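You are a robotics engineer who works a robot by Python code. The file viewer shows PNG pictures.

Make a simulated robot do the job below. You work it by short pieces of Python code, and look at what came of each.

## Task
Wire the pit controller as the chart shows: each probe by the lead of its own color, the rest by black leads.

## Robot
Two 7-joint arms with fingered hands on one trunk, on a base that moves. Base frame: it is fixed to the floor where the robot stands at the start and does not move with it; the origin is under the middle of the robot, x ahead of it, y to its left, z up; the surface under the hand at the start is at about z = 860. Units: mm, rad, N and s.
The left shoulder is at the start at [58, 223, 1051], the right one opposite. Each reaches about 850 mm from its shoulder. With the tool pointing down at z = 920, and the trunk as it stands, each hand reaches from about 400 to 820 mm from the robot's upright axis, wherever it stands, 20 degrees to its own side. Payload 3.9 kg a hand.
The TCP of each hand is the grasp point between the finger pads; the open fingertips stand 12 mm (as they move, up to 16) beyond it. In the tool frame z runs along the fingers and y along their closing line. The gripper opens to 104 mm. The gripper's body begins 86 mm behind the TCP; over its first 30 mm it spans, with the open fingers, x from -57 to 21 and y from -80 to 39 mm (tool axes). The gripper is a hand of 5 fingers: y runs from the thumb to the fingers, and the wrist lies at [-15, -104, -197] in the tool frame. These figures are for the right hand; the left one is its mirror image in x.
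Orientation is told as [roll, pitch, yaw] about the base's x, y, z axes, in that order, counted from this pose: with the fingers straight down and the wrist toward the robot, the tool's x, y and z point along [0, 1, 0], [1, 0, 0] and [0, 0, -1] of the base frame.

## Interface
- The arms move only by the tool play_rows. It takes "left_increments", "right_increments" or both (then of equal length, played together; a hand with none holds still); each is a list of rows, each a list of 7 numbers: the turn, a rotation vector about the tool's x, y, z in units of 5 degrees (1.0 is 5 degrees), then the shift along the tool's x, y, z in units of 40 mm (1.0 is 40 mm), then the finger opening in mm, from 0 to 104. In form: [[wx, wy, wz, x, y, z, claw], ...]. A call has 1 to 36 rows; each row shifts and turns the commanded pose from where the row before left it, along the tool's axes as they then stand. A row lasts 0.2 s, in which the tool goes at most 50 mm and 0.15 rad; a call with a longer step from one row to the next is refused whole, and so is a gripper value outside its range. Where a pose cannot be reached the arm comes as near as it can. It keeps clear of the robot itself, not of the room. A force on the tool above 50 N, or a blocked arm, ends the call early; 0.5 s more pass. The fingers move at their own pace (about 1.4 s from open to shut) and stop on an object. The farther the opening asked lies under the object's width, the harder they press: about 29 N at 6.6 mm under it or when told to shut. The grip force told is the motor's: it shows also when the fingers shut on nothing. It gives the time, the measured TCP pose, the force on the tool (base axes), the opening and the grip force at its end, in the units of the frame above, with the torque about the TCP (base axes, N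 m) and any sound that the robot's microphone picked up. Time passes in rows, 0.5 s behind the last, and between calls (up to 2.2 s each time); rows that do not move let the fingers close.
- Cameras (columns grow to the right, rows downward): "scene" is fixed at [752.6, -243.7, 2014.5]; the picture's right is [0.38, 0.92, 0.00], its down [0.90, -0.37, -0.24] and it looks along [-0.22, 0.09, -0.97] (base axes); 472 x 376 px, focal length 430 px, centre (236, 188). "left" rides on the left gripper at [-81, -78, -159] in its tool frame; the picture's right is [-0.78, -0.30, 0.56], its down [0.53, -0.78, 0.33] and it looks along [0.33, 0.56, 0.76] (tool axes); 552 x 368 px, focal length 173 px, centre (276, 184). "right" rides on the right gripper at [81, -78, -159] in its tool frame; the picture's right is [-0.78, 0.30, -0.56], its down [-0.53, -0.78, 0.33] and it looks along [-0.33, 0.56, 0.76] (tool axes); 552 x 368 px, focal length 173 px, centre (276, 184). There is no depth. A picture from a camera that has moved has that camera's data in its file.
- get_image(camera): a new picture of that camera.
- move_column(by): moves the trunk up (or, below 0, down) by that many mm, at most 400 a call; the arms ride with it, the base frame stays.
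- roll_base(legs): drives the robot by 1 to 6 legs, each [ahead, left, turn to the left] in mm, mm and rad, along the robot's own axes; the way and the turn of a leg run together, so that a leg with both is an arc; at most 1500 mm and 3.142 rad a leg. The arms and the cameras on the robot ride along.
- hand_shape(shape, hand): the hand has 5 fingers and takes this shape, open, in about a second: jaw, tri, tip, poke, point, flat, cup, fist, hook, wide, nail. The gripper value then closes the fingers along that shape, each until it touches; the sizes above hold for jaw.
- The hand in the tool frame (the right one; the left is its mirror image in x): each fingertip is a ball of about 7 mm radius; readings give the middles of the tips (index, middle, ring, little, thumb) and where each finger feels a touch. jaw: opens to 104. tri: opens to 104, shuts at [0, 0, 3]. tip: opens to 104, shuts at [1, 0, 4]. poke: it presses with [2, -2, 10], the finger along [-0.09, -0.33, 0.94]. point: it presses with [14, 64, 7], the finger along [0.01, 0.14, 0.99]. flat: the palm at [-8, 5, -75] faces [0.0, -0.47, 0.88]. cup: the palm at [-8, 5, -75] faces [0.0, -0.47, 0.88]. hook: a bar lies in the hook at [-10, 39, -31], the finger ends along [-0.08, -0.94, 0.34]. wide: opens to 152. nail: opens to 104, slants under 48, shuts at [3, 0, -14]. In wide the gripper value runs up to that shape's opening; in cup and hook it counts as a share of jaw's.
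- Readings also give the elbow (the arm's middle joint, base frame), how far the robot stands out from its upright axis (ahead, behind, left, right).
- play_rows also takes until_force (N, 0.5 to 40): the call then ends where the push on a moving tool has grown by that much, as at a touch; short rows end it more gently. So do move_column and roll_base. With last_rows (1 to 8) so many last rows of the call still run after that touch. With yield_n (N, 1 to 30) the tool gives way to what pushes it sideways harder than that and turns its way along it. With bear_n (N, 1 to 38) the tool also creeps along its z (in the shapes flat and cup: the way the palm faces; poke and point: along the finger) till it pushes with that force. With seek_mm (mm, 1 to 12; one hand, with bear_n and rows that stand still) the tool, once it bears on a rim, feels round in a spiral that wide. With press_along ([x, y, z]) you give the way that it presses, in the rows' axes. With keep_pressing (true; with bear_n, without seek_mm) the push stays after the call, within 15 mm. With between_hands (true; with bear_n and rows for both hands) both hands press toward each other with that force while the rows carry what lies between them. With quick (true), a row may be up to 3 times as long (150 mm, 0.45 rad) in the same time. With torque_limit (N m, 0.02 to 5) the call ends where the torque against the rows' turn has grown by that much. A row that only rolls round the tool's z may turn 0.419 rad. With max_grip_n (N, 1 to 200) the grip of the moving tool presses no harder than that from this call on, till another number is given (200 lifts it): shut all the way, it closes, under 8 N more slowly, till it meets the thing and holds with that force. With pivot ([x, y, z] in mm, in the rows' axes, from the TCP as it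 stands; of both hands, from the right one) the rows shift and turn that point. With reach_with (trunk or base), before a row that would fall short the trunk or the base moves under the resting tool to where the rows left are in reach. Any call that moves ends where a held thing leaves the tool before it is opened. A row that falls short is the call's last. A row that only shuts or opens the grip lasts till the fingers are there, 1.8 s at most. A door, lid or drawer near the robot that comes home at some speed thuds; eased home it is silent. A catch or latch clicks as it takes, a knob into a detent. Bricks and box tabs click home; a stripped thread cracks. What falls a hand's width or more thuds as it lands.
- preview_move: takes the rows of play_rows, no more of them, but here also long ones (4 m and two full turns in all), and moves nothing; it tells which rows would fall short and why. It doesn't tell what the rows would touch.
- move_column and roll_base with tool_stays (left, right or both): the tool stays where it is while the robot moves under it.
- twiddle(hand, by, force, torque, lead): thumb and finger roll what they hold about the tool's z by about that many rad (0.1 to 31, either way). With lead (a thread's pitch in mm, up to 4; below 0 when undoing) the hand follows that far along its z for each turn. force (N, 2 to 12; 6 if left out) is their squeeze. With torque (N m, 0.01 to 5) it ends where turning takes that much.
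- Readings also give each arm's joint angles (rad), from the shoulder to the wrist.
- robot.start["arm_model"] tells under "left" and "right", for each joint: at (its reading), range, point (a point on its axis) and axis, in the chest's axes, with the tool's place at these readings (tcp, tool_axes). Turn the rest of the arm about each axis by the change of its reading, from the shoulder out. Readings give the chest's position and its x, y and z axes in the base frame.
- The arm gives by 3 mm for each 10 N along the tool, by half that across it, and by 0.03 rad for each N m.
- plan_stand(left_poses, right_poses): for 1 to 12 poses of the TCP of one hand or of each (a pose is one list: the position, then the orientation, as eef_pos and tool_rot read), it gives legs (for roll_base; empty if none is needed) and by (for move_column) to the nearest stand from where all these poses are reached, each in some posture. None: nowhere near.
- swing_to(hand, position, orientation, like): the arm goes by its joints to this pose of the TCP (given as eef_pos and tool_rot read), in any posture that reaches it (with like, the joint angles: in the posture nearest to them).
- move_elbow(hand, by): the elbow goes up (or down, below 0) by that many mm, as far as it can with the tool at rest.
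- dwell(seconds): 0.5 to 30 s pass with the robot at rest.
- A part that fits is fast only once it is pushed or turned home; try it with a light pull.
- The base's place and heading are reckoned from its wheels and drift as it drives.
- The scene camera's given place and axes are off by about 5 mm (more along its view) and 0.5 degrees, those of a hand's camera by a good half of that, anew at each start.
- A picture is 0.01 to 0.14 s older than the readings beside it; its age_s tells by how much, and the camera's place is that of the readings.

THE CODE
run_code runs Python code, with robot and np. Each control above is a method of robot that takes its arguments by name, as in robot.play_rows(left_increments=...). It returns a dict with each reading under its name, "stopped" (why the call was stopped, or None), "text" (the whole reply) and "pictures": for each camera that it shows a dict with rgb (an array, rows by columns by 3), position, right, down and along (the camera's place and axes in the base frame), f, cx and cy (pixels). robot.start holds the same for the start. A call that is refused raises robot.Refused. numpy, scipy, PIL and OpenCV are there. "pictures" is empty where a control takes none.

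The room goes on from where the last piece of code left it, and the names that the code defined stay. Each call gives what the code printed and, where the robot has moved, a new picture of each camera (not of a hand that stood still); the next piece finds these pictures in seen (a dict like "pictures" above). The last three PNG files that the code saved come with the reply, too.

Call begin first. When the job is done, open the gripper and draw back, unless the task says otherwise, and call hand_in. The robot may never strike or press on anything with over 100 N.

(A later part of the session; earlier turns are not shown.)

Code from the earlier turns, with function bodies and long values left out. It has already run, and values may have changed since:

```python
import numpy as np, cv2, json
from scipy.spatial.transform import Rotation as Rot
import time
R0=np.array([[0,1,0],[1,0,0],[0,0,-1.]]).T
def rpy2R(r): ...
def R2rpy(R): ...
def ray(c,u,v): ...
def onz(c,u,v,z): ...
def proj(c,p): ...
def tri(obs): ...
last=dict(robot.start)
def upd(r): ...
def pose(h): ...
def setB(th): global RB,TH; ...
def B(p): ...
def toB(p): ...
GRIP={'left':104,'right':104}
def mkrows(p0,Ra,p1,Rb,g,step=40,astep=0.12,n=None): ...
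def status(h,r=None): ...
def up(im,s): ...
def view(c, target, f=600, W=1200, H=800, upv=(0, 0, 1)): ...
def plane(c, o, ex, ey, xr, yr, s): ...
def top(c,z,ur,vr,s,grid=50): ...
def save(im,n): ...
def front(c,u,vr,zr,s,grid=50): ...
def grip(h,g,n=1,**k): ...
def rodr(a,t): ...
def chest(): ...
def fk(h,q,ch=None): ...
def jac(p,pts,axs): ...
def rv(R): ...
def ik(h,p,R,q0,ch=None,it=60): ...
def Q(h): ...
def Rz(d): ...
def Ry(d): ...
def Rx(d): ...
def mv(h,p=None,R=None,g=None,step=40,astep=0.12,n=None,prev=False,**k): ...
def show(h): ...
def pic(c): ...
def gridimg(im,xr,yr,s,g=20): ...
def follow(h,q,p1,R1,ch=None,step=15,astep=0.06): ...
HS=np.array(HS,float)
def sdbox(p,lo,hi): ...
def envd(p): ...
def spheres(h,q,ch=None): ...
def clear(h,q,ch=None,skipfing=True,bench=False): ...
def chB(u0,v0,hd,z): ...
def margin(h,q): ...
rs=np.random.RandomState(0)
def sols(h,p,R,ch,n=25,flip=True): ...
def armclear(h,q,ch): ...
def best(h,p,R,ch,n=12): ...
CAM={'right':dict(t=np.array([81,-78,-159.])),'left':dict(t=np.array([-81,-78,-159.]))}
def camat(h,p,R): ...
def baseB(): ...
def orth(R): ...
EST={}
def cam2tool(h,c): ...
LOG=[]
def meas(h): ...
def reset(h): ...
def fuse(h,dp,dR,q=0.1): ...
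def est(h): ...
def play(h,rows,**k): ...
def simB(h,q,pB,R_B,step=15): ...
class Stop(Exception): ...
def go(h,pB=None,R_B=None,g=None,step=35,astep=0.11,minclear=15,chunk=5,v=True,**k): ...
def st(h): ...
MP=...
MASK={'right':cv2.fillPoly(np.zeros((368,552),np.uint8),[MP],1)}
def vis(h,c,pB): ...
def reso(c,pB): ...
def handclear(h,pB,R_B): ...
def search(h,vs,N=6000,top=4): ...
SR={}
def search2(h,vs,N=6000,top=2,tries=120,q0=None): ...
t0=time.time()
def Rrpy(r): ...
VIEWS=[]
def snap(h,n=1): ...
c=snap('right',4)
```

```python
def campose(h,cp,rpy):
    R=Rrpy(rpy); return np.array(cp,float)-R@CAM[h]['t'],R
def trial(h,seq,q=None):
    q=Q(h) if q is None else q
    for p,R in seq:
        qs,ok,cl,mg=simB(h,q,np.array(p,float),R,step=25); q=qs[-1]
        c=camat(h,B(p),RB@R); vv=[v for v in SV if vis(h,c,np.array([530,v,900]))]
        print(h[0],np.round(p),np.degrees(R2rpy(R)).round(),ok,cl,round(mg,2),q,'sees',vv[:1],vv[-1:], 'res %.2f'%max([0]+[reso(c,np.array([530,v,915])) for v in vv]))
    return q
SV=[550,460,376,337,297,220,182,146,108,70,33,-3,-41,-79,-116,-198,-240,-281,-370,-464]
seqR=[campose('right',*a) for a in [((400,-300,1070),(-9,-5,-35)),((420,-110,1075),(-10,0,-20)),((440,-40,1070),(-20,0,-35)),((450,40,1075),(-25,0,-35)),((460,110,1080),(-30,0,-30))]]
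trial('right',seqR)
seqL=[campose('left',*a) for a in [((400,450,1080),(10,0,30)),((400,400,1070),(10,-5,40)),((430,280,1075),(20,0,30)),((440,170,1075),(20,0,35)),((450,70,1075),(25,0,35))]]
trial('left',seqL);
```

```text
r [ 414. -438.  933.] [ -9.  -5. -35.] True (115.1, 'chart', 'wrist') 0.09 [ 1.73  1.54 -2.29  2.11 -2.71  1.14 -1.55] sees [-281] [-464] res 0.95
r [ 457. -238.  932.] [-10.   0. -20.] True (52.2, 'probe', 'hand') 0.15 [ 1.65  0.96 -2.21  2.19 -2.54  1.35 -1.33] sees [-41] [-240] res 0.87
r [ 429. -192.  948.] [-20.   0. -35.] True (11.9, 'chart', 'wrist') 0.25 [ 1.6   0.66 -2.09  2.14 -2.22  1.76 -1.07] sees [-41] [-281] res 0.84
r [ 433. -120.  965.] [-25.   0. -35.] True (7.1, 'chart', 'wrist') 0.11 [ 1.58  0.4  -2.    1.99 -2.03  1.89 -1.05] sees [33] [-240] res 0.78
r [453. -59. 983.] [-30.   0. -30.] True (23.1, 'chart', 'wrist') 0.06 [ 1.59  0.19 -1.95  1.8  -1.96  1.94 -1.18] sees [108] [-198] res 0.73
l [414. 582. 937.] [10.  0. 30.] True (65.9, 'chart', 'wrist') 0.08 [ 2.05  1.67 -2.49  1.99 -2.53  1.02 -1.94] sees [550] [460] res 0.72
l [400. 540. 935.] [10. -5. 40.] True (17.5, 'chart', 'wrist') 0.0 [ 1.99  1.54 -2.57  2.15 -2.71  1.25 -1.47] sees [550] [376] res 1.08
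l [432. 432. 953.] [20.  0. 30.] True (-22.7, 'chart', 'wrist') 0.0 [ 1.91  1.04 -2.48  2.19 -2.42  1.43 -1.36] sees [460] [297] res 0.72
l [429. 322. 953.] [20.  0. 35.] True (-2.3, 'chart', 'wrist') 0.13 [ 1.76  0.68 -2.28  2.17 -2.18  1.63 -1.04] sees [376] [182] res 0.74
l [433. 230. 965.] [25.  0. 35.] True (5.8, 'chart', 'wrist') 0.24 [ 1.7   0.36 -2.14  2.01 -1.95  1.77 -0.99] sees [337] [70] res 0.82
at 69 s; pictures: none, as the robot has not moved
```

```python
seqR=[campose('right',*a) for a in [((400,-300,1070),(-9,-2,-35)),((420,-110,1075),(-10,0,-20)),((440,-40,1075),(-25,0,-5)),((440,40,1075),(-28,0,0)),((445,110,1080),(-30,0,0))]]
trial('right',seqR)
seqL=[campose('left',*a) for a in [((400,450,1080),(10,2,25)),((430,380,1075),(20,0,10)),((440,280,1075),(25,0,0)),((440,170,1075),(25,0,0)),((445,70,1075),(25,0,5))]]
trial('left',seqL);
```

```text
r [ 408. -434.  928.] [ -9.  -2. -35.] True (115.5, 'chart', 'wrist') 0.12 [ 1.73  1.54 -2.29  2.1  -2.65  1.13 -1.59] sees [-281] [-464] res 0.94
r [ 457. -238.  932.] [-10.   0. -20.] True (52.2, 'probe', 'hand') 0.21 [ 1.64  0.97 -2.21  2.19 -2.54  1.36 -1.33] sees [-41] [-240] res 0.87
r [ 505. -187.  965.] [-25.   0.  -5.] True (3.8, 'probe', 'hand') 0.35 [ 1.72  0.67 -2.19  2.05 -2.41  1.45 -1.59] sees [-3] [-198] res 0.80
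r [ 518. -106.  973.] [-28.   0.   0.] True (16.2, 'probe', 'hand') 0.4 [ 1.69  0.42 -2.12  1.95 -2.32  1.53 -1.6 ] sees [70] [-464] res 0.77
r [523. -40. 983.] [-30.   0.   0.] True (44.8, 'chart', 'wrist') 0.39 [ 1.67  0.21 -2.05  1.81 -2.23  1.61 -1.61] sees [146] [-464] res 0.79
l [421. 578. 935.] [10.  2. 25.] True (72.3, 'chart', 'wrist') 0.09 [ 2.04  1.64 -2.48  1.96 -2.46  0.95 -2.05] sees [550] [376] res 0.94
l [484. 522. 953.] [20.  0. 10.] True (51.7, 'chart', 'wrist') 0.06 [ 1.99  1.32 -2.51  1.97 -2.54  0.97 -1.98] sees [550] [337] res 0.81
l [518. 421. 965.] [25.  0.  0.] True (1.2, 'probe', 'hand') 0.07 [ 1.91  1.01 -2.44  2.03 -2.55  1.1  -1.85] sees [460] [220] res 0.85
l [518. 311. 965.] [25.  0.  0.] True (-9.0, 'probe', 'hand') 0.15 [ 1.81  0.71 -2.31  2.05 -2.44  1.3  -1.64] sees [550] [108] res 0.86
l [510. 217. 965.] [25.  0.  5.] True (-1.4, 'probe', 'hand') 0.29 [ 1.73  0.42 -2.18  1.96 -2.28  1.5  -1.48] sees [550] [33] res 0.78
at 69 s; pictures: none, as the robot has not moved
```

```python
ims=[]
for a in [((400,-300,1070),(-9,-2,-35)),((420,-110,1075),(-10,0,-20)),((440,-90,1085),(-15,0,-20))]:
    go('right',*campose('right',*a)); c=snap('right',4); VIEWS.append(c)
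    ims.append(front(c,530,(a[0][1]-220,a[0][1]+130),(855,945),4))
save(np.vstack(ims),'a')
trial('right',[campose('right',*a) for a in [((450,50,1080),(-28,0,-10)),((445,110,1080),(-30,0,0)),((445,190,1080),(-30,0,0)),((445,260,1080),(-35,0,5))]])
```

```text
r t=71 [ 407.4 -433.9  928.2] rpy [ -8.7  -2.  -34.9] F [ 0.2  0.6 -0.1] w 14.1 gf 0.1 q [ 1.64  1.55 -2.19  2.11 -2.65  1.13 -1.6 ] (130.1, 'probe', 'hand') 
r t=73 [ 455.7 -236.5  931.2] rpy [-10.3   0.  -20.1] F [ 0.9  0.1 -0.3] w 14.1 gf 0.1 q [ 1.53  1.   -2.07  2.2  -2.57  1.42 -1.39] (53.9, 'probe', 'hand') 
r t=74 [ 472.5 -228.1  952.2] rpy [-15.    0.1 -20. ] F [0.2 0.8 0.2] w 14.1 gf 0.0 q [ 1.58  0.91 -2.04  2.15 -2.46  1.51 -1.45] (36.2, 'probe', 'hand') 
r [ 501. -107.  978.] [-28.   0. -10.] True (26.1, 'probe', 'hand') 0.28 [ 1.59  0.43 -1.97  1.94 -2.29  1.73 -1.54] sees [70] [-116] res 0.73
r [523. -40. 983.] [-30.   0.   0.] True (44.5, 'chart', 'wrist') 0.29 [ 1.6   0.25 -1.96  1.81 -2.29  1.68 -1.66] sees [146] [-464] res 0.79
r [523.  40. 983.] [-30.   0.   0.] True (49.1, 'chart', 'wrist') 0.28 [ 1.56  0.02 -1.91  1.6  -2.24  1.73 -1.67] sees [220] [-464] res 0.76
r [536. 110. 996.] [-35.  -0.   5.] True (51.2, 'chart', 'wrist') 0.19 [ 1.56 -0.21 -1.91  1.33 -2.22  1.71 -1.84] sees [297] [-464] res 0.86
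at 74 s; pictures: scene, right, a.png
```

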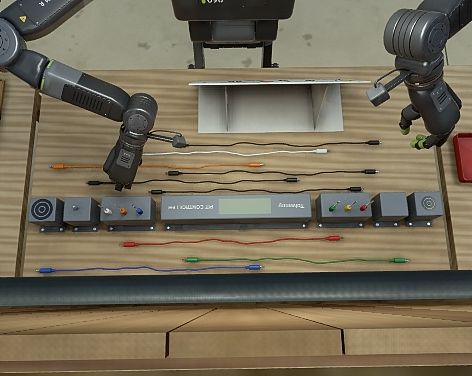

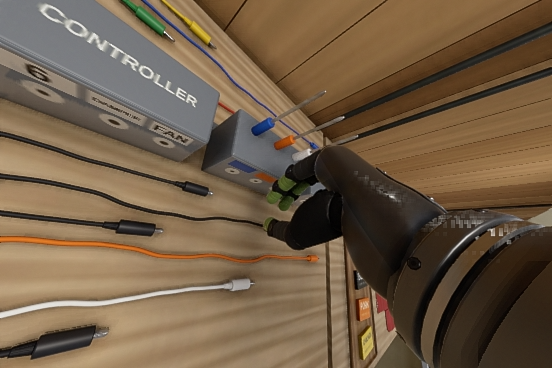

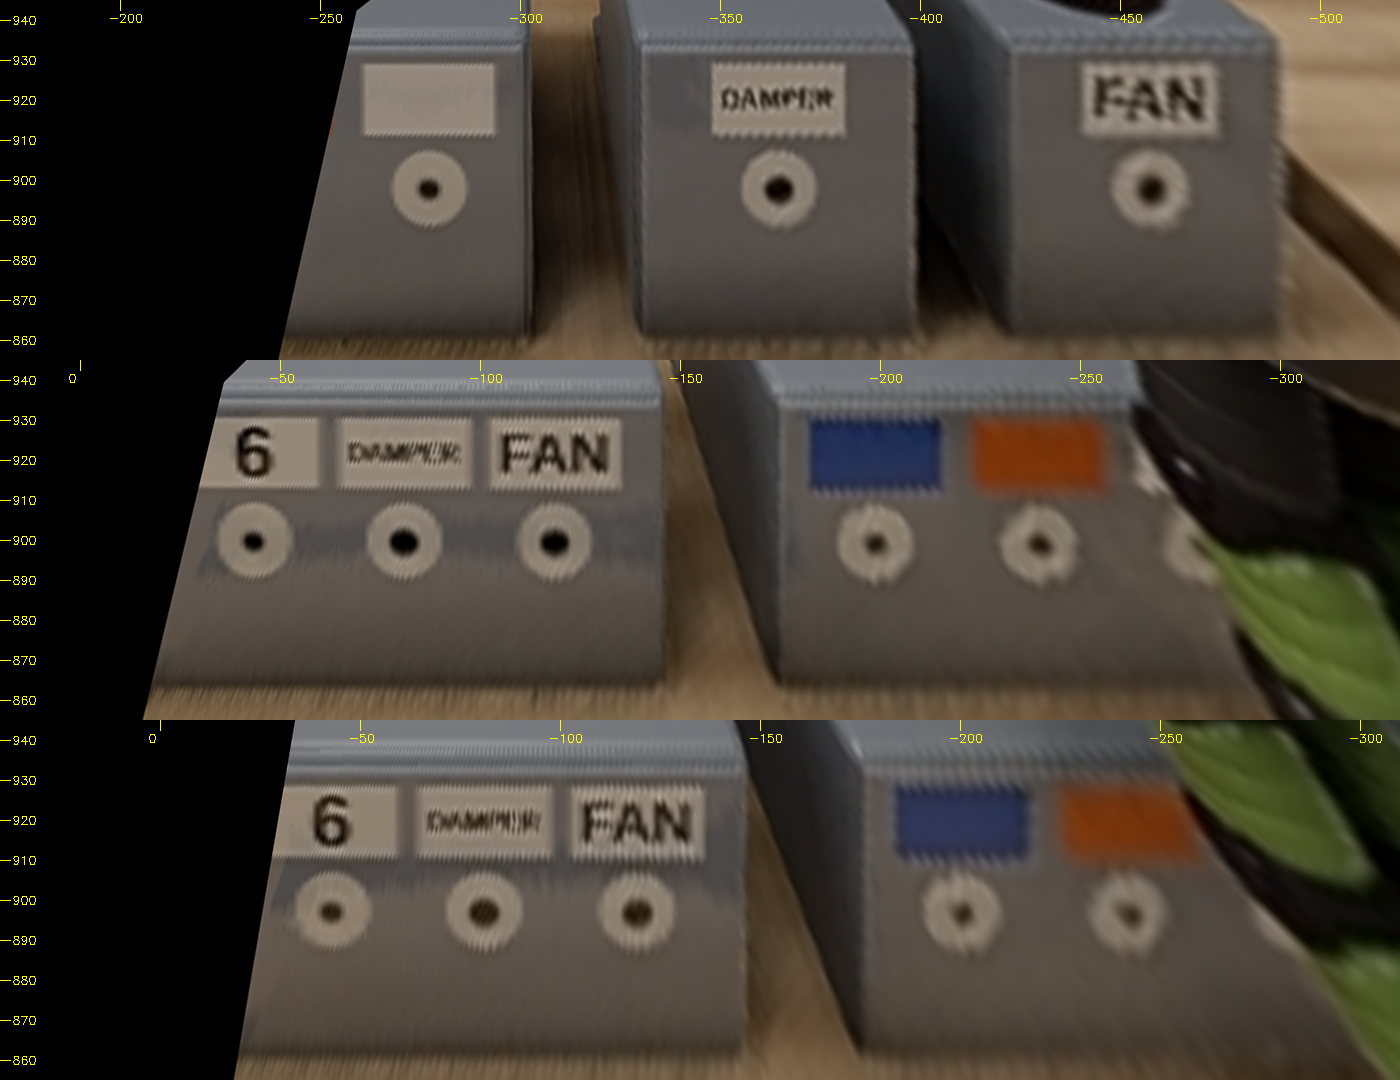

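```python
ims=[]
for a in [((450,50,1080),(-28,0,-10)),((445,110,1080),(-30,0,0)),((445,190,1080),(-30,0,0))]:
    go('right',*campose('right',*a)); c=snap('right',4); VIEWS.append(c)
    ims.append(front(c,530,(a[0][1]-250,a[0][1]+100),(855,945),4))
save(np.vstack(ims),'a')
```

```text
r t=75 [ 500.7 -111.1  979.5] rpy [-28.  -0. -10.] F [ 0.3  0.2 -0.4] w 14.1 gf 0.1 q [ 1.59  0.44 -1.97  1.96 -2.29  1.74 -1.54] (40.6, 'chart', 'wrist') 
r t=77 [523.6 -38.9 982. ] rpy [-30.   -0.1   0.1] F [0.3 0.1 0. ] w 14.1 gf 0.0 q [ 1.59  0.25 -1.96  1.82 -2.3   1.69 -1.66] (47.1, 'chart', 'wrist') 
r t=78 [522.8  41.3 983.5] rpy [-29.9  -0.1   0.1] F [ 0.2 -0.1  0. ] w 14.1 gf 0.1 q [ 1.57  0.02 -1.92  1.62 -2.24  1.73 -1.66] (47.5, 'chart', 'wrist')
at 78 s; pictures: scene, right, a.png
```

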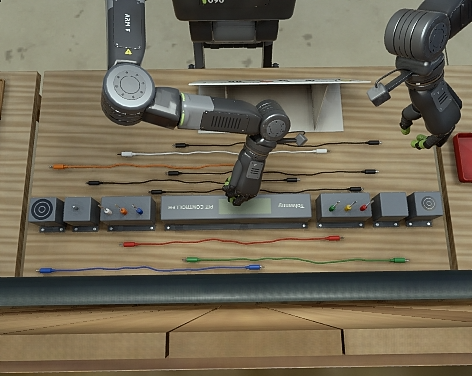

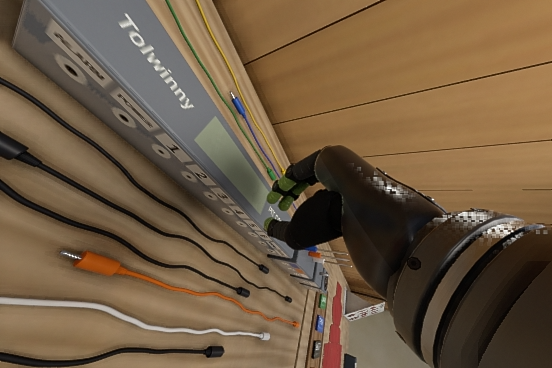

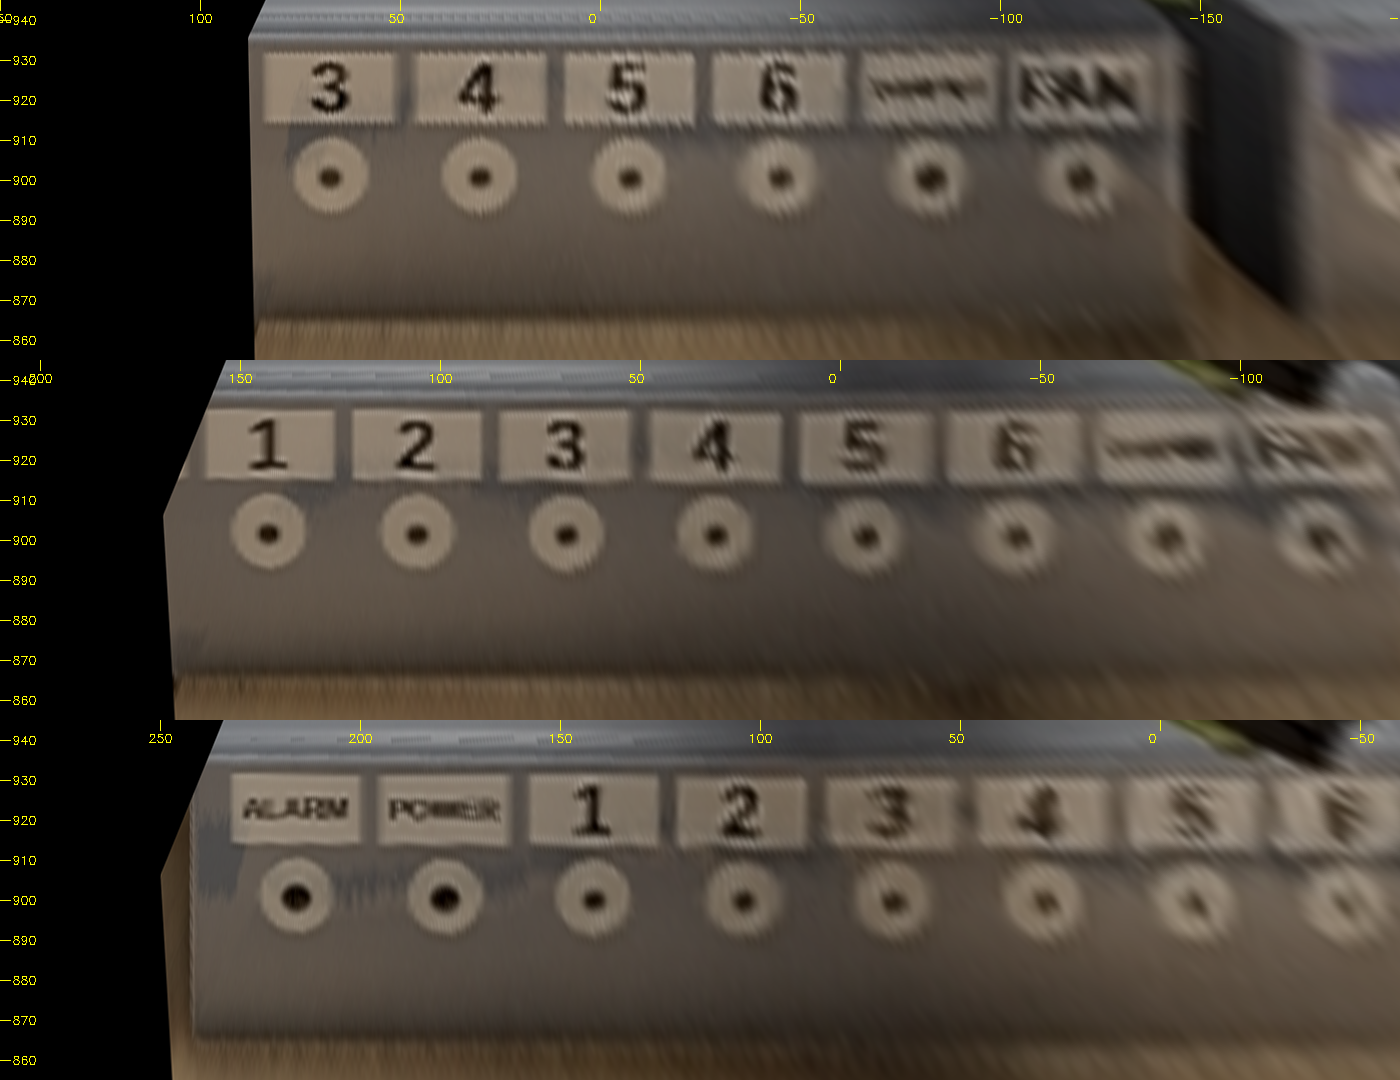

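```python
def Yaw(y): return Rz(y)@R0
seq=[([500,-40,1050],Yaw(-45)),([440,-100,1000],Yaw(-90)),([430,-110,1000],Yaw(-135)),([400,-110,1000],Yaw(-179)),([390,-400,980],Yaw(-179)),([380,-400,960],Yaw(-90))]
trial('right',seq)
seqL=[campose('left',*a) for a in [((400,450,1080),(10,2,25)),((430,380,1075),(20,0,10)),((440,300,1095),(10,0,20)),((450,200,1095),(15,0,15)),((450,30,1080),(28,0,5))]]
trial('left',seqL);
```

```text
r [ 500  -40 1050] [  0.   0. -45.] True (50.7, 'chart', 'wrist') 0.07 [ 1.55  0.4  -1.63  1.93 -2.11  1.94 -0.9 ] sees [146] [-116] res 0.09
r [ 440 -100 1000] [  0.   0. -90.] True (67.8, 'chart', 'wrist') 0.0 [ 1.54  0.43 -1.79  1.91 -1.73  2.01 -0.09] sees [33] [-464] res 0.04
r [ 430 -110 1000] [   0.    0. -135.] True (75.8, 'chart', 'wrist') 0.0 [ 1.5   0.47 -1.71  1.69 -1.37  1.98  0.48] sees [-3] [-464] res 0.06
r [ 400 -110 1000] [   0.    0. -179.] True (64.7, 'chart', 'hand') 0.04 [ 1.44  0.64 -1.64  1.72 -1.13  1.76  1.08] sees [-3] [-240] res 0.33
r [ 390 -400  980] [   0.    0. -179.] True (72.3, 'chart', 'hand') 0.08 [ 1.44  1.19 -1.71  1.54 -1.4   1.93  0.34] sees [-464] [-464] res 0.48
r [ 380 -400  960] [  0.   0. -90.] True (102.4, 'probe', 'cam') 0.07 [ 1.48  1.38 -1.89  2.14 -2.25  1.72 -0.73] sees [-370] [-464] res 0.42
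l [421. 578. 935.] [10.  2. 25.] True (72.5, 'chart', 'wrist') 0.08 [ 2.05  1.65 -2.48  1.97 -2.46  0.97 -2.05] sees [550] [376] res 0.94
l [484. 522. 953.] [20.  0. 10.] True (51.7, 'chart', 'wrist') 0.05 [ 2.    1.32 -2.51  1.98 -2.54  0.98 -1.97] sees [550] [337] res 0.81
l [477. 428. 952.] [10.  0. 20.] True (13.9, 'chart', 'wrist') 0.07 [ 1.9   1.16 -2.42  2.11 -2.5   1.14 -1.54] sees [376] [297] res 0.50
l [494. 336. 962.] [15.  0. 15.] True (13.7, 'probe', 'hand') 0.17 [ 1.84  0.83 -2.32  2.11 -2.39  1.31 -1.42] sees [337] [146] res 0.60
l [515. 182. 978.] [28.  0.  5.] True (9.7, 'probe', 'hand') 0.27 [ 1.76  0.27 -2.17  1.88 -2.16  1.54 -1.47] sees [550] [-3] res 0.76
at 78 s; pictures: none, as the robot has not moved
```

```python
def selfm(h,q,q3):
    p,R,_,_=fk(h,q); q=q.copy(); out=[q.copy()]
    for i in range(200):
        if abs(q[2]-q3)<0.01: break
        pp,_,pts,axs=fk(h,q); n=np.linalg.svd(jac(pp,pts,axs))[2][-1]
        if n[2]*(q3-q[2])<0: n=-n
        q2,ok=ik(h,p,R,q+n*min(0.05,abs(q3-q[2])/max(abs(n[2]),.05)))
        if not ok or margin(h,q2)<min(0.08,margin(h,q)-1e-3): break
        q=q2; out.append(q.copy())
    return out
def elbow(h,q3,minclear=20):
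    qs=selfm(h,Q(h),q3); cl=min(clear(h,q) for q in qs)
    if cl[0]<minclear: raise Stop(f'elbow clearance {cl}')
    dz=fk(h,qs[-1])[2][3][2]-fk(h,qs[0])[2][3][2]
    if abs(dz)<6: return
    upd(robot.move_elbow(hand=h,by=float(dz))); fuse(h,np.zeros(3),np.eye(3),q=.5); print('elbow dz %.0f'%dz,EST[h]['inn'].round(1),end=' '); st(h)
elbow('right',-2.2)
for p,R in seq[:4]:
    go('right',p,R); VIEWS.append(snap('right',2))
    if Q('right')[2]>-2.0: elbow('right',-2.15)
```

```text
elbow dz 76 [-0.3  0.7  0.4] r t=80 [522.4  41.6 983.8] rpy [-29.9  -0.1   0.2] F [ 1.2  0.5 -0.2] w 14.1 gf 0.0 q [ 1.78 -0.09 -2.16  1.61 -2.    1.5  -1.52] (45.9, 'chart', 'wrist') 
r t=82 [ 499.5  -40.4 1049.9] rpy [ -0.   -0.1 -44.9] F [ 0.5 -0.5  0.3] w 14.1 gf 0.1 q [ 1.84  0.33 -1.95  1.94 -1.9   1.67 -0.77] (89.0, 'chart', 'wrist') 
elbow dz 53 [-0.3 -0.4 -0.4] r t=83 [ 499.4  -40.7 1049.6] rpy [ -0.   -0.1 -44.8] F [ 0.1 -0.2  0. ] w 14.1 gf 0.1 q [ 1.99  0.26 -2.13  1.94 -1.79  1.5  -0.72] (89.1, 'chart', 'wrist') 
r t=86 [ 439.8 -100.  1000.3] rpy [ -0.   -0.1 -90. ] F [0.5 0.9 0.8] w 14.1 gf 0.0 q [ 1.87  0.29 -2.17  1.91 -1.49  1.65 -0.07] (66.1, 'chart', 'wrist') 
r t=88 [ 429.8 -109.9 1000.4] rpy [   0.    0. -135.] F [0.1 0.4 0. ] w 14.1 gf 0.0 q [ 1.8   0.36 -2.14  1.7  -1.13  1.67  0.38] (78.5, 'chart', 'hand') 
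r t=90 [ 400.2 -109.8  999.3] rpy [  -0.1   -0.  -179. ] F [ 0.4 -0.8 -0.5] w 14.1 gf 0.1 q [ 1.81  0.54 -2.15  1.72 -0.86  1.46  0.9 ] (63.5, 'chart', 'hand')
at 90 s; pictures: scene, right
```

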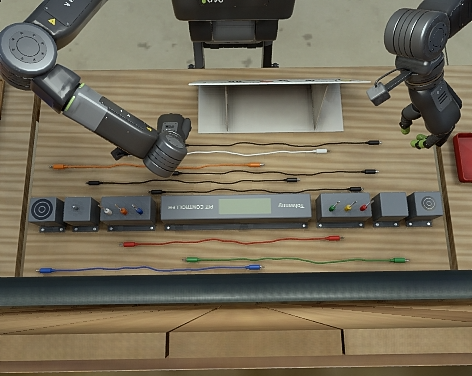

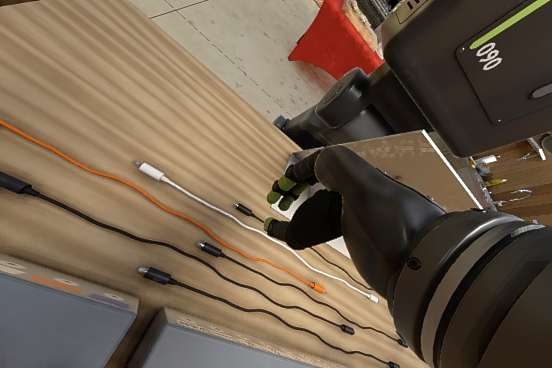

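```python
for p,y in [([380,-250,930],-179),([380,-400,930],-179),([380,-400,930],-135),([380,-350,930],-90),([380,-200,930],-100),([400,-300,940],-45),([380,-330,940],0)]:
    go('right',p,Yaw(y)); VIEWS.append(snap('right',2))
    if Q('right')[2]>-1.95: elbow('right',-2.1)
go('right',[400,-420,1100],Yaw(-45)); VIEWS.append(snap('right',2))
ims=[]
for a in [((400,450,1080),(10,2,25)),((430,380,1075),(20,0,10))]:
    go('left',*campose('left',*a)); c=snap('left',4); VIEWS.append(c)
    ims.append(front(c,530,(250,600),(855,945),4))
save(np.vstack(ims),'a')
```

```text
r t=93 [ 381.  -250.6  929.7] rpy [  -0.2   -0.  -178.9] F [-0.7  0.7 -0.9] w 14.1 gf 0.0 q [ 1.64  0.88 -2.16  1.72 -1.15  1.51  0.67] (54.6, 'probe', 'wrist') 
r t=94 [ 378.7 -400.3  930. ] rpy [  -0.    -0.  -178.9] F [ 1.3 -0.7  0.5] w 14.1 gf 0.0 q [ 1.66  1.13 -2.17  1.54 -1.29  1.67  0.31] (99.9, 'probe', 'wrist') 
r t=97 [ 379.5 -399.8  929.9] rpy [  -0.1   -0.1 -135.1] F [-0.1  0.2  0.6] w 14.1 gf 0.0 q [ 1.7   1.13 -2.23  1.81 -1.71  1.68 -0.09] (93.1, 'probe', 'wrist') 
r t=100 [ 380.5 -349.7  929.8] rpy [ -0.   -0.1 -90. ] F [-0.4  0.6  0.9] w 14.1 gf 0.1 q [ 1.7   1.16 -2.24  2.17 -2.17  1.67 -0.45] (83.5, 'probe', 'cam') 
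r t=101 [ 380.2 -198.7  929.3] rpy [   0.1    0.1 -100. ] F [-0.2  0.   1. ] w 14.1 gf 0.1 q [ 1.51  0.69 -2.04  2.1  -1.83  1.8   0.08] (20.5, 'chart', 'wrist') 
r t=104 [ 399.3 -300.6  940.8] rpy [  0.   -0.1 -45. ] F [-0.3  0.5  0.5] w 14.1 gf 0.1 q [ 1.66  1.27 -2.23  2.35 -2.58  1.45 -1.04] (119.7, 'probe', 'hand') 
r t=107 [ 380.  -329.4  940.1] rpy [-0.1 -0.1 -0. ] F [ 0.1 -0.1  0.5] w 14.1 gf 0.2 q [ 1.58  1.71 -2.12  2.3  -2.54  0.74 -2.12] (127.2, 'probe', 'hand') 
r t=110 [ 399.9 -419.9 1100.2] rpy [  0.1  -0.  -44.9] F [-0.8  0.3  0. ] w 14.1 gf 0.0 q [ 1.77  1.71 -1.65  2.27 -2.14  1.52 -1.82] (199.1, 'probe', 'hand') 
l t=117 [421.4 578.  935.7] rpy [10.   2.  24.9] F [0.8 1.2 1.5] w 12.2 gf 0.1 q [ 1.88  1.64 -2.31  1.96 -2.44  0.95 -2.05] (83.9, 'chart', 'cam') 
l t=119 [484.1 522.  953.9] rpy [20. -0. 10.] F [-0.  -0.5  0.4] w 12.2 gf 0.0 q [ 1.79  1.38 -2.24  1.97 -2.54  1.02 -2.06] (51.6, 'chart', 'wrist')
at 119 s; pictures: scene, right, left, a.png
```

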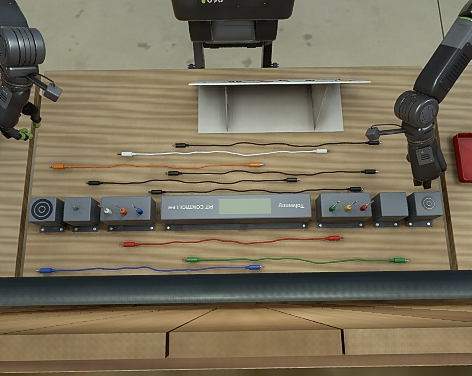

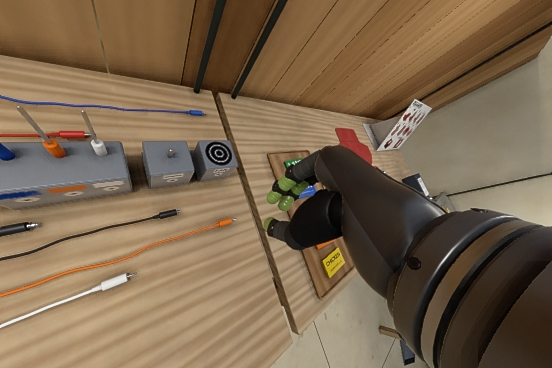

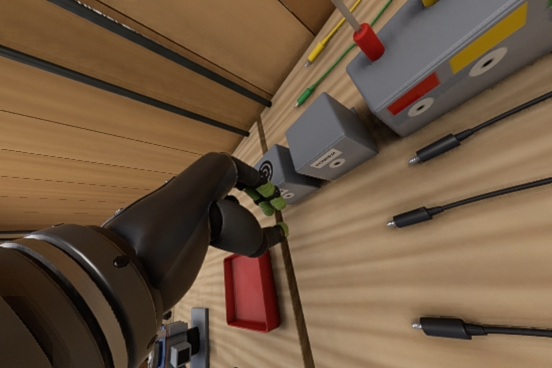

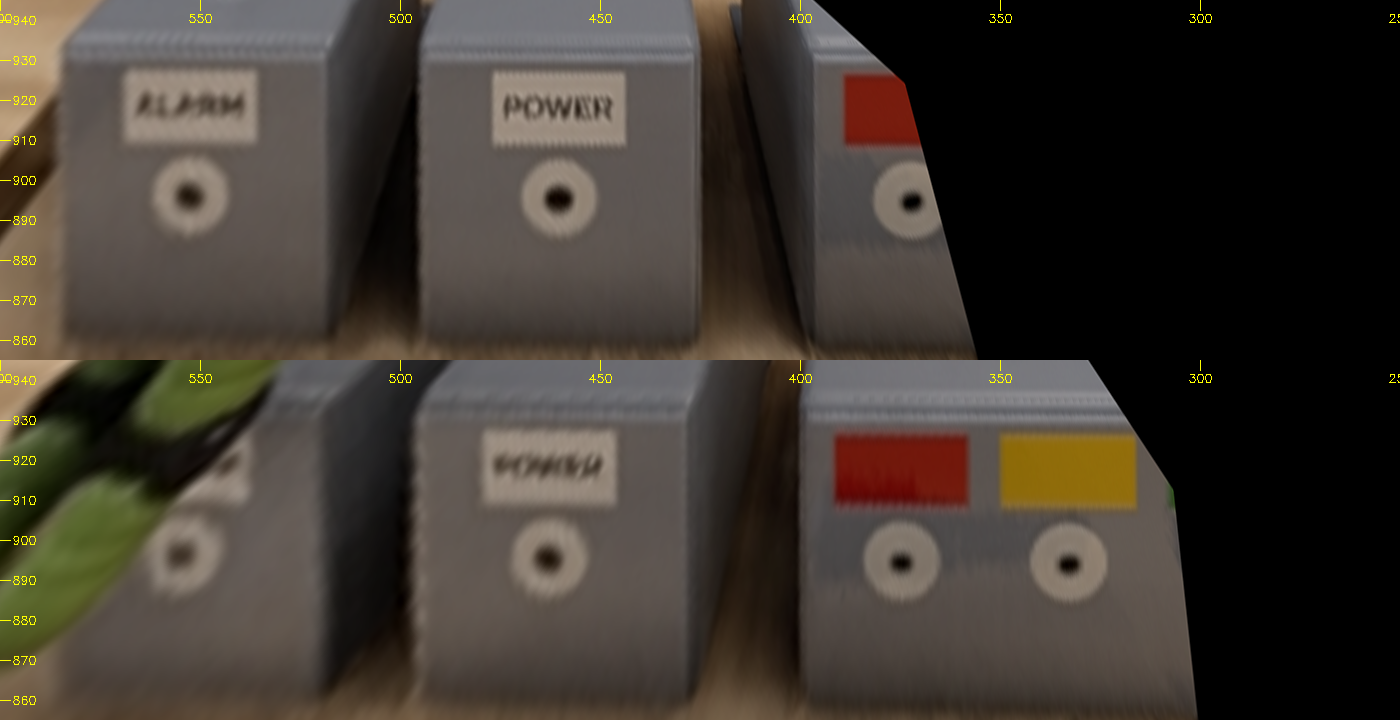

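```python
seqL=[([420,540,1000],Yaw(0)),([420,520,950],Yaw(45)),([430,500,950],Yaw(90)),([410,490,950],Yaw(135)),([400,480,950],Yaw(179)),([420,300,1010],Yaw(179)),([430,180,980],Yaw(179)),([440,150,1000],Yaw(135)),([450,150,1000],Yaw(90)),([490,130,1000],Yaw(45)),
   campose('left',(445,-10,1080),(28,0,5)),campose('left',(440,160,1190),(25,0,5)),campose('left',(400,280,1230),(10,0,15))]
trial('left',seqL);
```

```text
l [ 420  540 1000] [0. 0. 0.] True (43.7, 'chart', 'cam') 0.15 [ 1.92  1.82 -2.1   2.   -1.9   0.81 -2.85] sees [550] [182] res 0.42
l [420 520 950] [ 0.  0. 45.] True (29.3, 'chart', 'wrist') 0.21 [ 1.9   1.56 -2.36  2.13 -2.52  1.17 -1.46] sees [550] [376] res 0.58
l [430 500 950] [ 0.  0. 90.] True (14.8, 'chart', 'wrist') 0.2 [ 1.8   1.18 -2.28  1.97 -2.12  1.58 -0.66] sees [550] [376] res 0.15
l [410 490 950] [  0.   0. 135.] True (51.5, 'chart', 'fore') 0.27 [ 1.71  1.07 -2.16  1.74 -1.66  1.74 -0.11] sees [550] [460] res 0.06
l [400 480 950] [  0.   0. 179.] True (73.2, 'probe', 'wrist') 0.25 [ 1.65  1.08 -2.08  1.52 -1.27  1.73  0.37] sees [550] [550] res 0.53
l [ 420  300 1010] [  0.   0. 179.] True (73.3, 'chart', 'hand') 0.27 [ 1.7   0.77 -1.97  1.67 -1.03  1.71  0.81] sees [460] [70] res 0.17
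l [430 180 980] [  0.   0. 179.] True (76.1, 'brace', 'hand') 0.33 [ 1.61  0.46 -1.93  1.53 -0.97  1.59  0.96] sees [337] [-41] res 0.14
l [ 440  150 1000] [  0.   0. 135.] True (78.0, 'chart', 'hand') 0.19 [ 1.66  0.23 -1.93  1.53 -1.17  1.82  0.47] sees [460] [70] res 0.10
l [ 450  150 1000] [ 0.  0. 90.] True (76.6, 'chart', 'wrist') 0.17 [ 1.73  0.2  -1.99  1.75 -1.52  1.81 -0.06] sees [550] [-3] res 0.00
l [ 490  130 1000] [ 0.  0. 45.] True (51.4, 'chart', 'wrist') 0.21 [ 1.8   0.24 -2.07  1.9  -1.91  1.58 -0.66] sees [182] [-41] res 0.17
l [510. 142. 978.] [28.  0.  5.] True (43.1, 'chart', 'wrist') 0.32 [ 1.84  0.1  -2.25  1.81 -2.03  1.46 -1.4 ] sees [550] [-41] res 0.76
l [ 505.  307. 1080.] [25.  0.  5.] True (28.3, 'probe', 'hand') 0.2 [ 2.2   0.66 -2.37  2.15 -2.07  1.33 -1.68] sees [550] [108] res 0.35
l [ 448.  404. 1087.] [10.  0. 15.] True (44.9, 'probe', 'hand') 0.04 [ 2.46  1.25 -2.52  2.32 -2.13  1.3  -1.83] sees [460] [146] res 0.33
at 119 s; pictures: none, as the robot has not moved
```

```python
seqL[1]=([440,540,960],Yaw(45)); seqL[2]=([440,550,960],Yaw(90)); seqL[3]=([420,510,950],Yaw(135))
seqL=seqL[:11]+[(np.array([505,150,1110.]),Rrpy((25,0,5))),(np.array([495,300,1110.]),Rrpy((25,0,5))),(np.array([448,404,1100.]),Rrpy((10,0,15)))]
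for p,R in seqL:
    go('left',p,R,minclear=22); VIEWS.append(snap('left',2))
    if Q('left')[2]>-1.95 and np.degrees(R2rpy(R))[2]>60: elbow('left',-2.1)
go('left',[420,500,1120],Yaw(45)); VIEWS.append(snap('left',2))
print(len(VIEWS))
inn=np.array([l[1] for l in LOG]); print(inn.mean(0),inn.std(0)); print(np.array([l[3] for l in LOG]).std(0),np.array([l[2] for l in LOG]).std(0))
```

```text
l t=120 [420.1 539.1 998.9] rpy [ 0.1 -0.2 -0. ] F [-0.2  0.3  0.3] w 12.2 gf 0.1 q [ 1.88  1.82 -2.07  2.   -1.91  0.79 -2.85] (60.4, 'chart', 'cam') 
l t=123 [439.8 540.4 960.2] rpy [ 0.1 -0.1 45.1] F [0.2 0.7 0.2] w 12.2 gf 0.1 q [ 1.8   1.55 -2.19  2.05 -2.45  1.14 -1.55] (56.0, 'chart', 'wrist') 
l t=126 [440.1 549.9 960.1] rpy [ 0.   0.  89.9] F [0.4 0.1 0.2] w 12.2 gf 0.0 q [ 1.71  1.3  -2.11  1.88 -2.18  1.57 -0.87] (75.0, 'chart', 'wrist') 
l t=128 [420.2 509.8 950. ] rpy [ -0.    0.1 135. ] F [-0.6 -0.8 -0.2] w 12.2 gf 0.0 q [ 1.58  1.12 -1.98  1.68 -1.74  1.8  -0.2 ] (80.1, 'probe', 'wrist') 
l t=130 [400.3 479.5 949.8] rpy [  0.2   0.1 179.1] F [-0.4  0.3 -0.5] w 12.2 gf 0.0 q [ 1.52  1.12 -1.89  1.52 -1.33  1.8   0.38] (90.6, 'probe', 'wrist') 
elbow dz 20 [0.5 0.6 1. ] l t=131 [400.4 480.  950.4] rpy [  0.3   0.1 179. ] F [0.9 0.4 1.1] w 12.2 gf 0.0 q [ 1.65  1.09 -2.1   1.52 -1.26  1.72  0.36] (91.0, 'probe', 'wrist') 
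l t=133 [ 420.5  299.9 1009.4] rpy [ -0.   0. 179.] F [-0.7  0.1 -0.5] w 12.2 gf 0.2 q [ 1.72  0.77 -1.99  1.67 -1.02  1.69  0.8 ] (71.6, 'chart', 'hand') 
l t=135 [429.4 179.7 980.4] rpy [ -0.1   0.  179. ] F [ 0.4 -0.  -0.4] w 12.2 gf 0.0 q [ 1.61  0.47 -1.93  1.55 -0.98  1.58  0.96] (85.5, 'chart', 'upper') 
elbow dz 29 [-0.5  1.3  0. ] l t=136 [428.8 180.4 980.4] rpy [ -0.   0. 179.] F [-0.5 -0.3 -0.1] w 12.2 gf 0.0 q [ 1.73  0.42 -2.11  1.56 -0.85  1.48  0.88] (90.4, 'probe', 'cam') 
l t=138 [ 439.8  150.4 1000.1] rpy [ -0.1  -0.  135.1] F [-0.6 -0.7  0.4] w 12.2 gf 0.0 q [ 1.76  0.2  -2.08  1.54 -1.08  1.7   0.42] (75.9, 'chart', 'hand') 
l t=141 [449.4 149.8 999.9] rpy [ 0.  -0.1 90. ] F [-0.2 -0.8 -0.4] w 12.2 gf 0.0 q [ 1.84  0.15 -2.13  1.77 -1.43  1.67 -0.06] (74.4, 'chart', 'wrist') 
l t=143 [490.3 129.7 999.8] rpy [-0.1 -0.1 45. ] F [-0.1 -0.1  0.3] w 12.2 gf 0.0 q [ 1.82  0.23 -2.1   1.92 -1.92  1.55 -0.64] (50.2, 'chart', 'wrist') 
l t=146 [509.8 142.9 977.6] rpy [27.8 -0.   4.9] F [0.3 0.  0. ] w 12.2 gf 0.0 q [ 1.71  0.2  -2.11  1.83 -2.15  1.59 -1.46] (41.1, 'chart', 'wrist') 
l t=147 [ 504.7  149.2 1110.3] rpy [24.9  0.   4.8] F [-0.9 -0.1 -0.3] w 12.2 gf 0.0 q [ 1.96  0.33 -1.93  1.96 -1.93  1.67 -1.6 ] (121.4, 'chart', 'cam') 
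l t=150 [ 494.5  301.7 1109.6] rpy [24.9  0.   4.8] F [-0.4 -0.4 -0.5] w 12.2 gf 0.0 q [ 2.05  0.81 -2.05  2.2  -2.09  1.57 -1.82] (66.5, 'probe', 'hand') 
l t=151 [ 447.7  404.1 1100.4] rpy [10.  -0.  15.2] F [ 0.2  0.1 -0.6] w 12.2 gf 0.1 q [ 2.1   1.35 -2.06  2.32 -2.14  1.45 -1.93] (88.9, 'chart', 'hand') 
l t=153 [ 419.6  499.  1119.2] rpy [-0.  -0.1 45.1] F [-0.5 -0.7  0.3] w 12.2 gf 0.1 q [ 2.12  1.61 -1.96  2.25 -2.12  1.61 -1.75] (117.9, 'chart', 'hand') 
36
[ 0.01  0.05 -0.01] [0.82 0.99 0.96]
[1.15 1.03 0.8 ] [0.14 0.17 0.15]
at 153 s; pictures: scene, left
```

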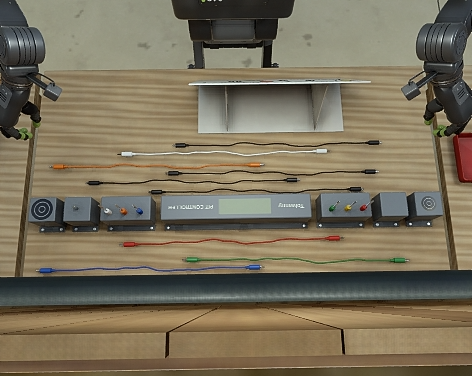

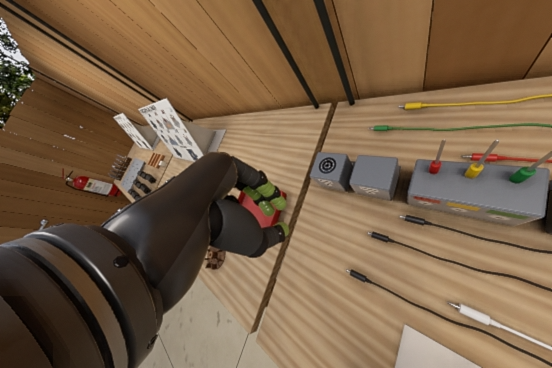

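```python
from scipy.optimize import least_squares
NAMES=['dALARM','dPOWER','red','yellow','green','cALARM','cPOWER','1','2','3','4','5','6','cDAMPER','cFAN','blue','orange','white','dDAMPER','dFAN']
SV=[553,461,374,333,291,216,179,142,104,67,29,-8,-44,-82,-119,-198,-240,-280,-366,-459]
LM={n:dict(p=np.array([530,v,898.]),ax=0,sz=(13,13)) for n,v in zip(NAMES,SV)}
PL0=dict(K1L=(363,447),K1R=(365,-109),WL=(385,296),WR=(388,-260),OL=(421,104),OR=(423,-453),K2L=(449,428),K2R=(448,-127),K3L=(468,207),K3R=(473,-350),K4L=(499,382),K4R=(502,-173),
  RL=(634,311),RR=(647,-243),GL=(698,482),GR=(691,-72),BL=(707,91),BR=(712,-463),YL=(754,430),YR=(739,-123))
for n,(u,v) in PL0.items(): LM[n]=dict(p=np.array([u,v,866.]),ax=2,sz=(26,11))
for n,(u,v,s) in dict(tA=(565,553,(26,26)),tF=(565,-459,(28,28)),t1=(563,200,(22,14)),t2=(563,165,(22,14)),t3=(563,-20,(20,14)),t4=(563,-60,(20,14)),t5=(563,-100,(20,14)),l1=(563,117,(14,27)),l2=(563,-8,(14,27))).items():
    LM[n]=dict(p=np.array([u,v,934.]),ax=2,sz=s)
def occl(o,p):
    t=np.linspace(0.02,0.96,40)[:,None]; X=o*(1-t)+p*t; d=envd(X)
    return (d['dev']<-1).any() or (d['chart']<5).any() or (d['brace']<3).any()
def patch(c,p,ax,sz,s=2,pad=0):
    ey=np.array([0,0,-1.]) if ax==0 else B([-1,0,0])
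    return plane(c,B(p),B([0,-1,0]),ey,(-sz[0]-pad,sz[0]+pad),(-sz[1]-pad,sz[1]+pad),s).astype(np.float32)
def axes(ax): return np.array([0,-1.,0]),(np.array([0,0,-1.]) if ax==0 else np.array([-1.,0,0]))
def pres(c,p,ax):
    ex,ey=axes(ax); m=proj(c,B(p)); J=np.array([proj(c,B(p+d))-m for d in (ex,ey)]); return np.linalg.svd(J)[1].min()
def ncc(im,t,s,pad):
    r=cv2.matchTemplate(im,t,cv2.TM_CCOEFF_NORMED); j,i=np.unravel_index(r.argmax(),r.shape)
    if not(0<i<r.shape[1]-1 and 0<j<r.shape[0]-1): return None
    dx=.5*(r[j,i-1]-r[j,i+1])/(r[j,i-1]-2*r[j,i]+r[j,i+1]); dy=.5*(r[j-1,i]-r[j+1,i])/(r[j-1,i]-2*r[j,i]+r[j+1,i])
    return (i+dx)/s-pad,(j+dy)/s-pad,r[j,i]
def ringT(s=2):
    x=(np.arange(26*s)+.5)/s-13; r=np.hypot(*np.meshgrid(x,x)); t=np.where(r<9.5,1.,0.); t[r<3]=-1; return cv2.GaussianBlur(t.astype(np.float32),(0,0),1.5)
def seeable(c,l):
    p=l['p']; ex,ey=axes(l['ax']); o=toB(c['position'])
    if l['ax']==0 and o[0]>p[0]-40: return False
    if not all(vis(c['h'],c,p+a*ex*l['sz'][0]*.8+b*ey*l['sz'][1]*.8) for a in(-1,1) for b in (-1,1)): return False
    d=(o-p)/np.linalg.norm(o-p)
    if abs(d[l['ax']])<(0.25 if l['ax']==0 else 0.5): return False
    return not occl(o,p-[1,0,0] if l['ax']==0 else p+[0,0,2]) and pres(c,p,l['ax'])>0.25
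def match(cams,pad=9):
    obs=[]
    for n,l in LM.items():
        idx=[i for i,c in enumerate(cams) if seeable(c,l)]
        if not idx: continue
        ex,ey=axes(l['ax'])
        if l['ax']==0: T=ringT()
        else:
            sc=[pres(cams[i],l['p'],2)*((toB(cams[i]['position'])-l['p'])[2]/np.linalg.norm(toB(cams[i]['position'])-l['p']))**3 for i in idx]
            T=cv2.GaussianBlur(patch(cams[idx[int(np.argmax(sc))]],l['p'],2,l['sz']),(0,0),1.5)
        for i in idx:
            im=patch(cams[i],l['p'],l['ax'],l['sz'],pad=pad)
            if l['ax']==0: im=im[...,0].copy()
            m=ncc(im,T,2,pad)
            if m and m[2]>0.72: obs.append((i,n,proj(cams[i],B(l['p']+ex*m[0]+ey*m[1])),m[2]))
    return obs
obs=match(VIEWS); print(len(obs),np.bincount([o[0] for o in obs]))
from collections import Counter; print(Counter(o[1] for o in obs))
```

```text
224 [ 5  5  9  9 12  9 10  9  7  4  3  1  2  2  3  4  6  6  5  6  8  9  7  3  1  4  6  5 10  9  7  5 10  9  7  7]
Counter({'K1L': 11, 'K2L': 11, 'K3L': 10, 'K4L': 10, 'K4R': 10, 'WR': 9, 'K2R': 9, 'WL': 8, 'OL': 8, 'BL': 7, 't2': 7, 'K3R': 6, 'GL': 6, 't1': 6, 't3': 6, 'l2': 6, 'blue': 5, 'tA': 5, 't4': 5, 'l1': 5, 'dPOWER': 4, 'cDAMPER': 4, 'orange': 4, 'white': 4, 'K1R': 4, 'YL': 4, '3': 3, '6': 3, 'cFAN': 3, 'dDAMPER': 3, 'RL': 3, 'RR': 3, 'YR': 3, 'tF': 3, 'red': 2, 'yellow': 2, 'cALARM': 2, '1': 2, '2': 2, '4': 2, '5': 2, 'OR': 2, 'GR': 2, 'BR': 2, 't5': 2, 'dALARM': 1, 'green': 1, 'cPOWER': 1, 'dFAN': 1})
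at 153 s; pictures: none, as the robot has not moved
```

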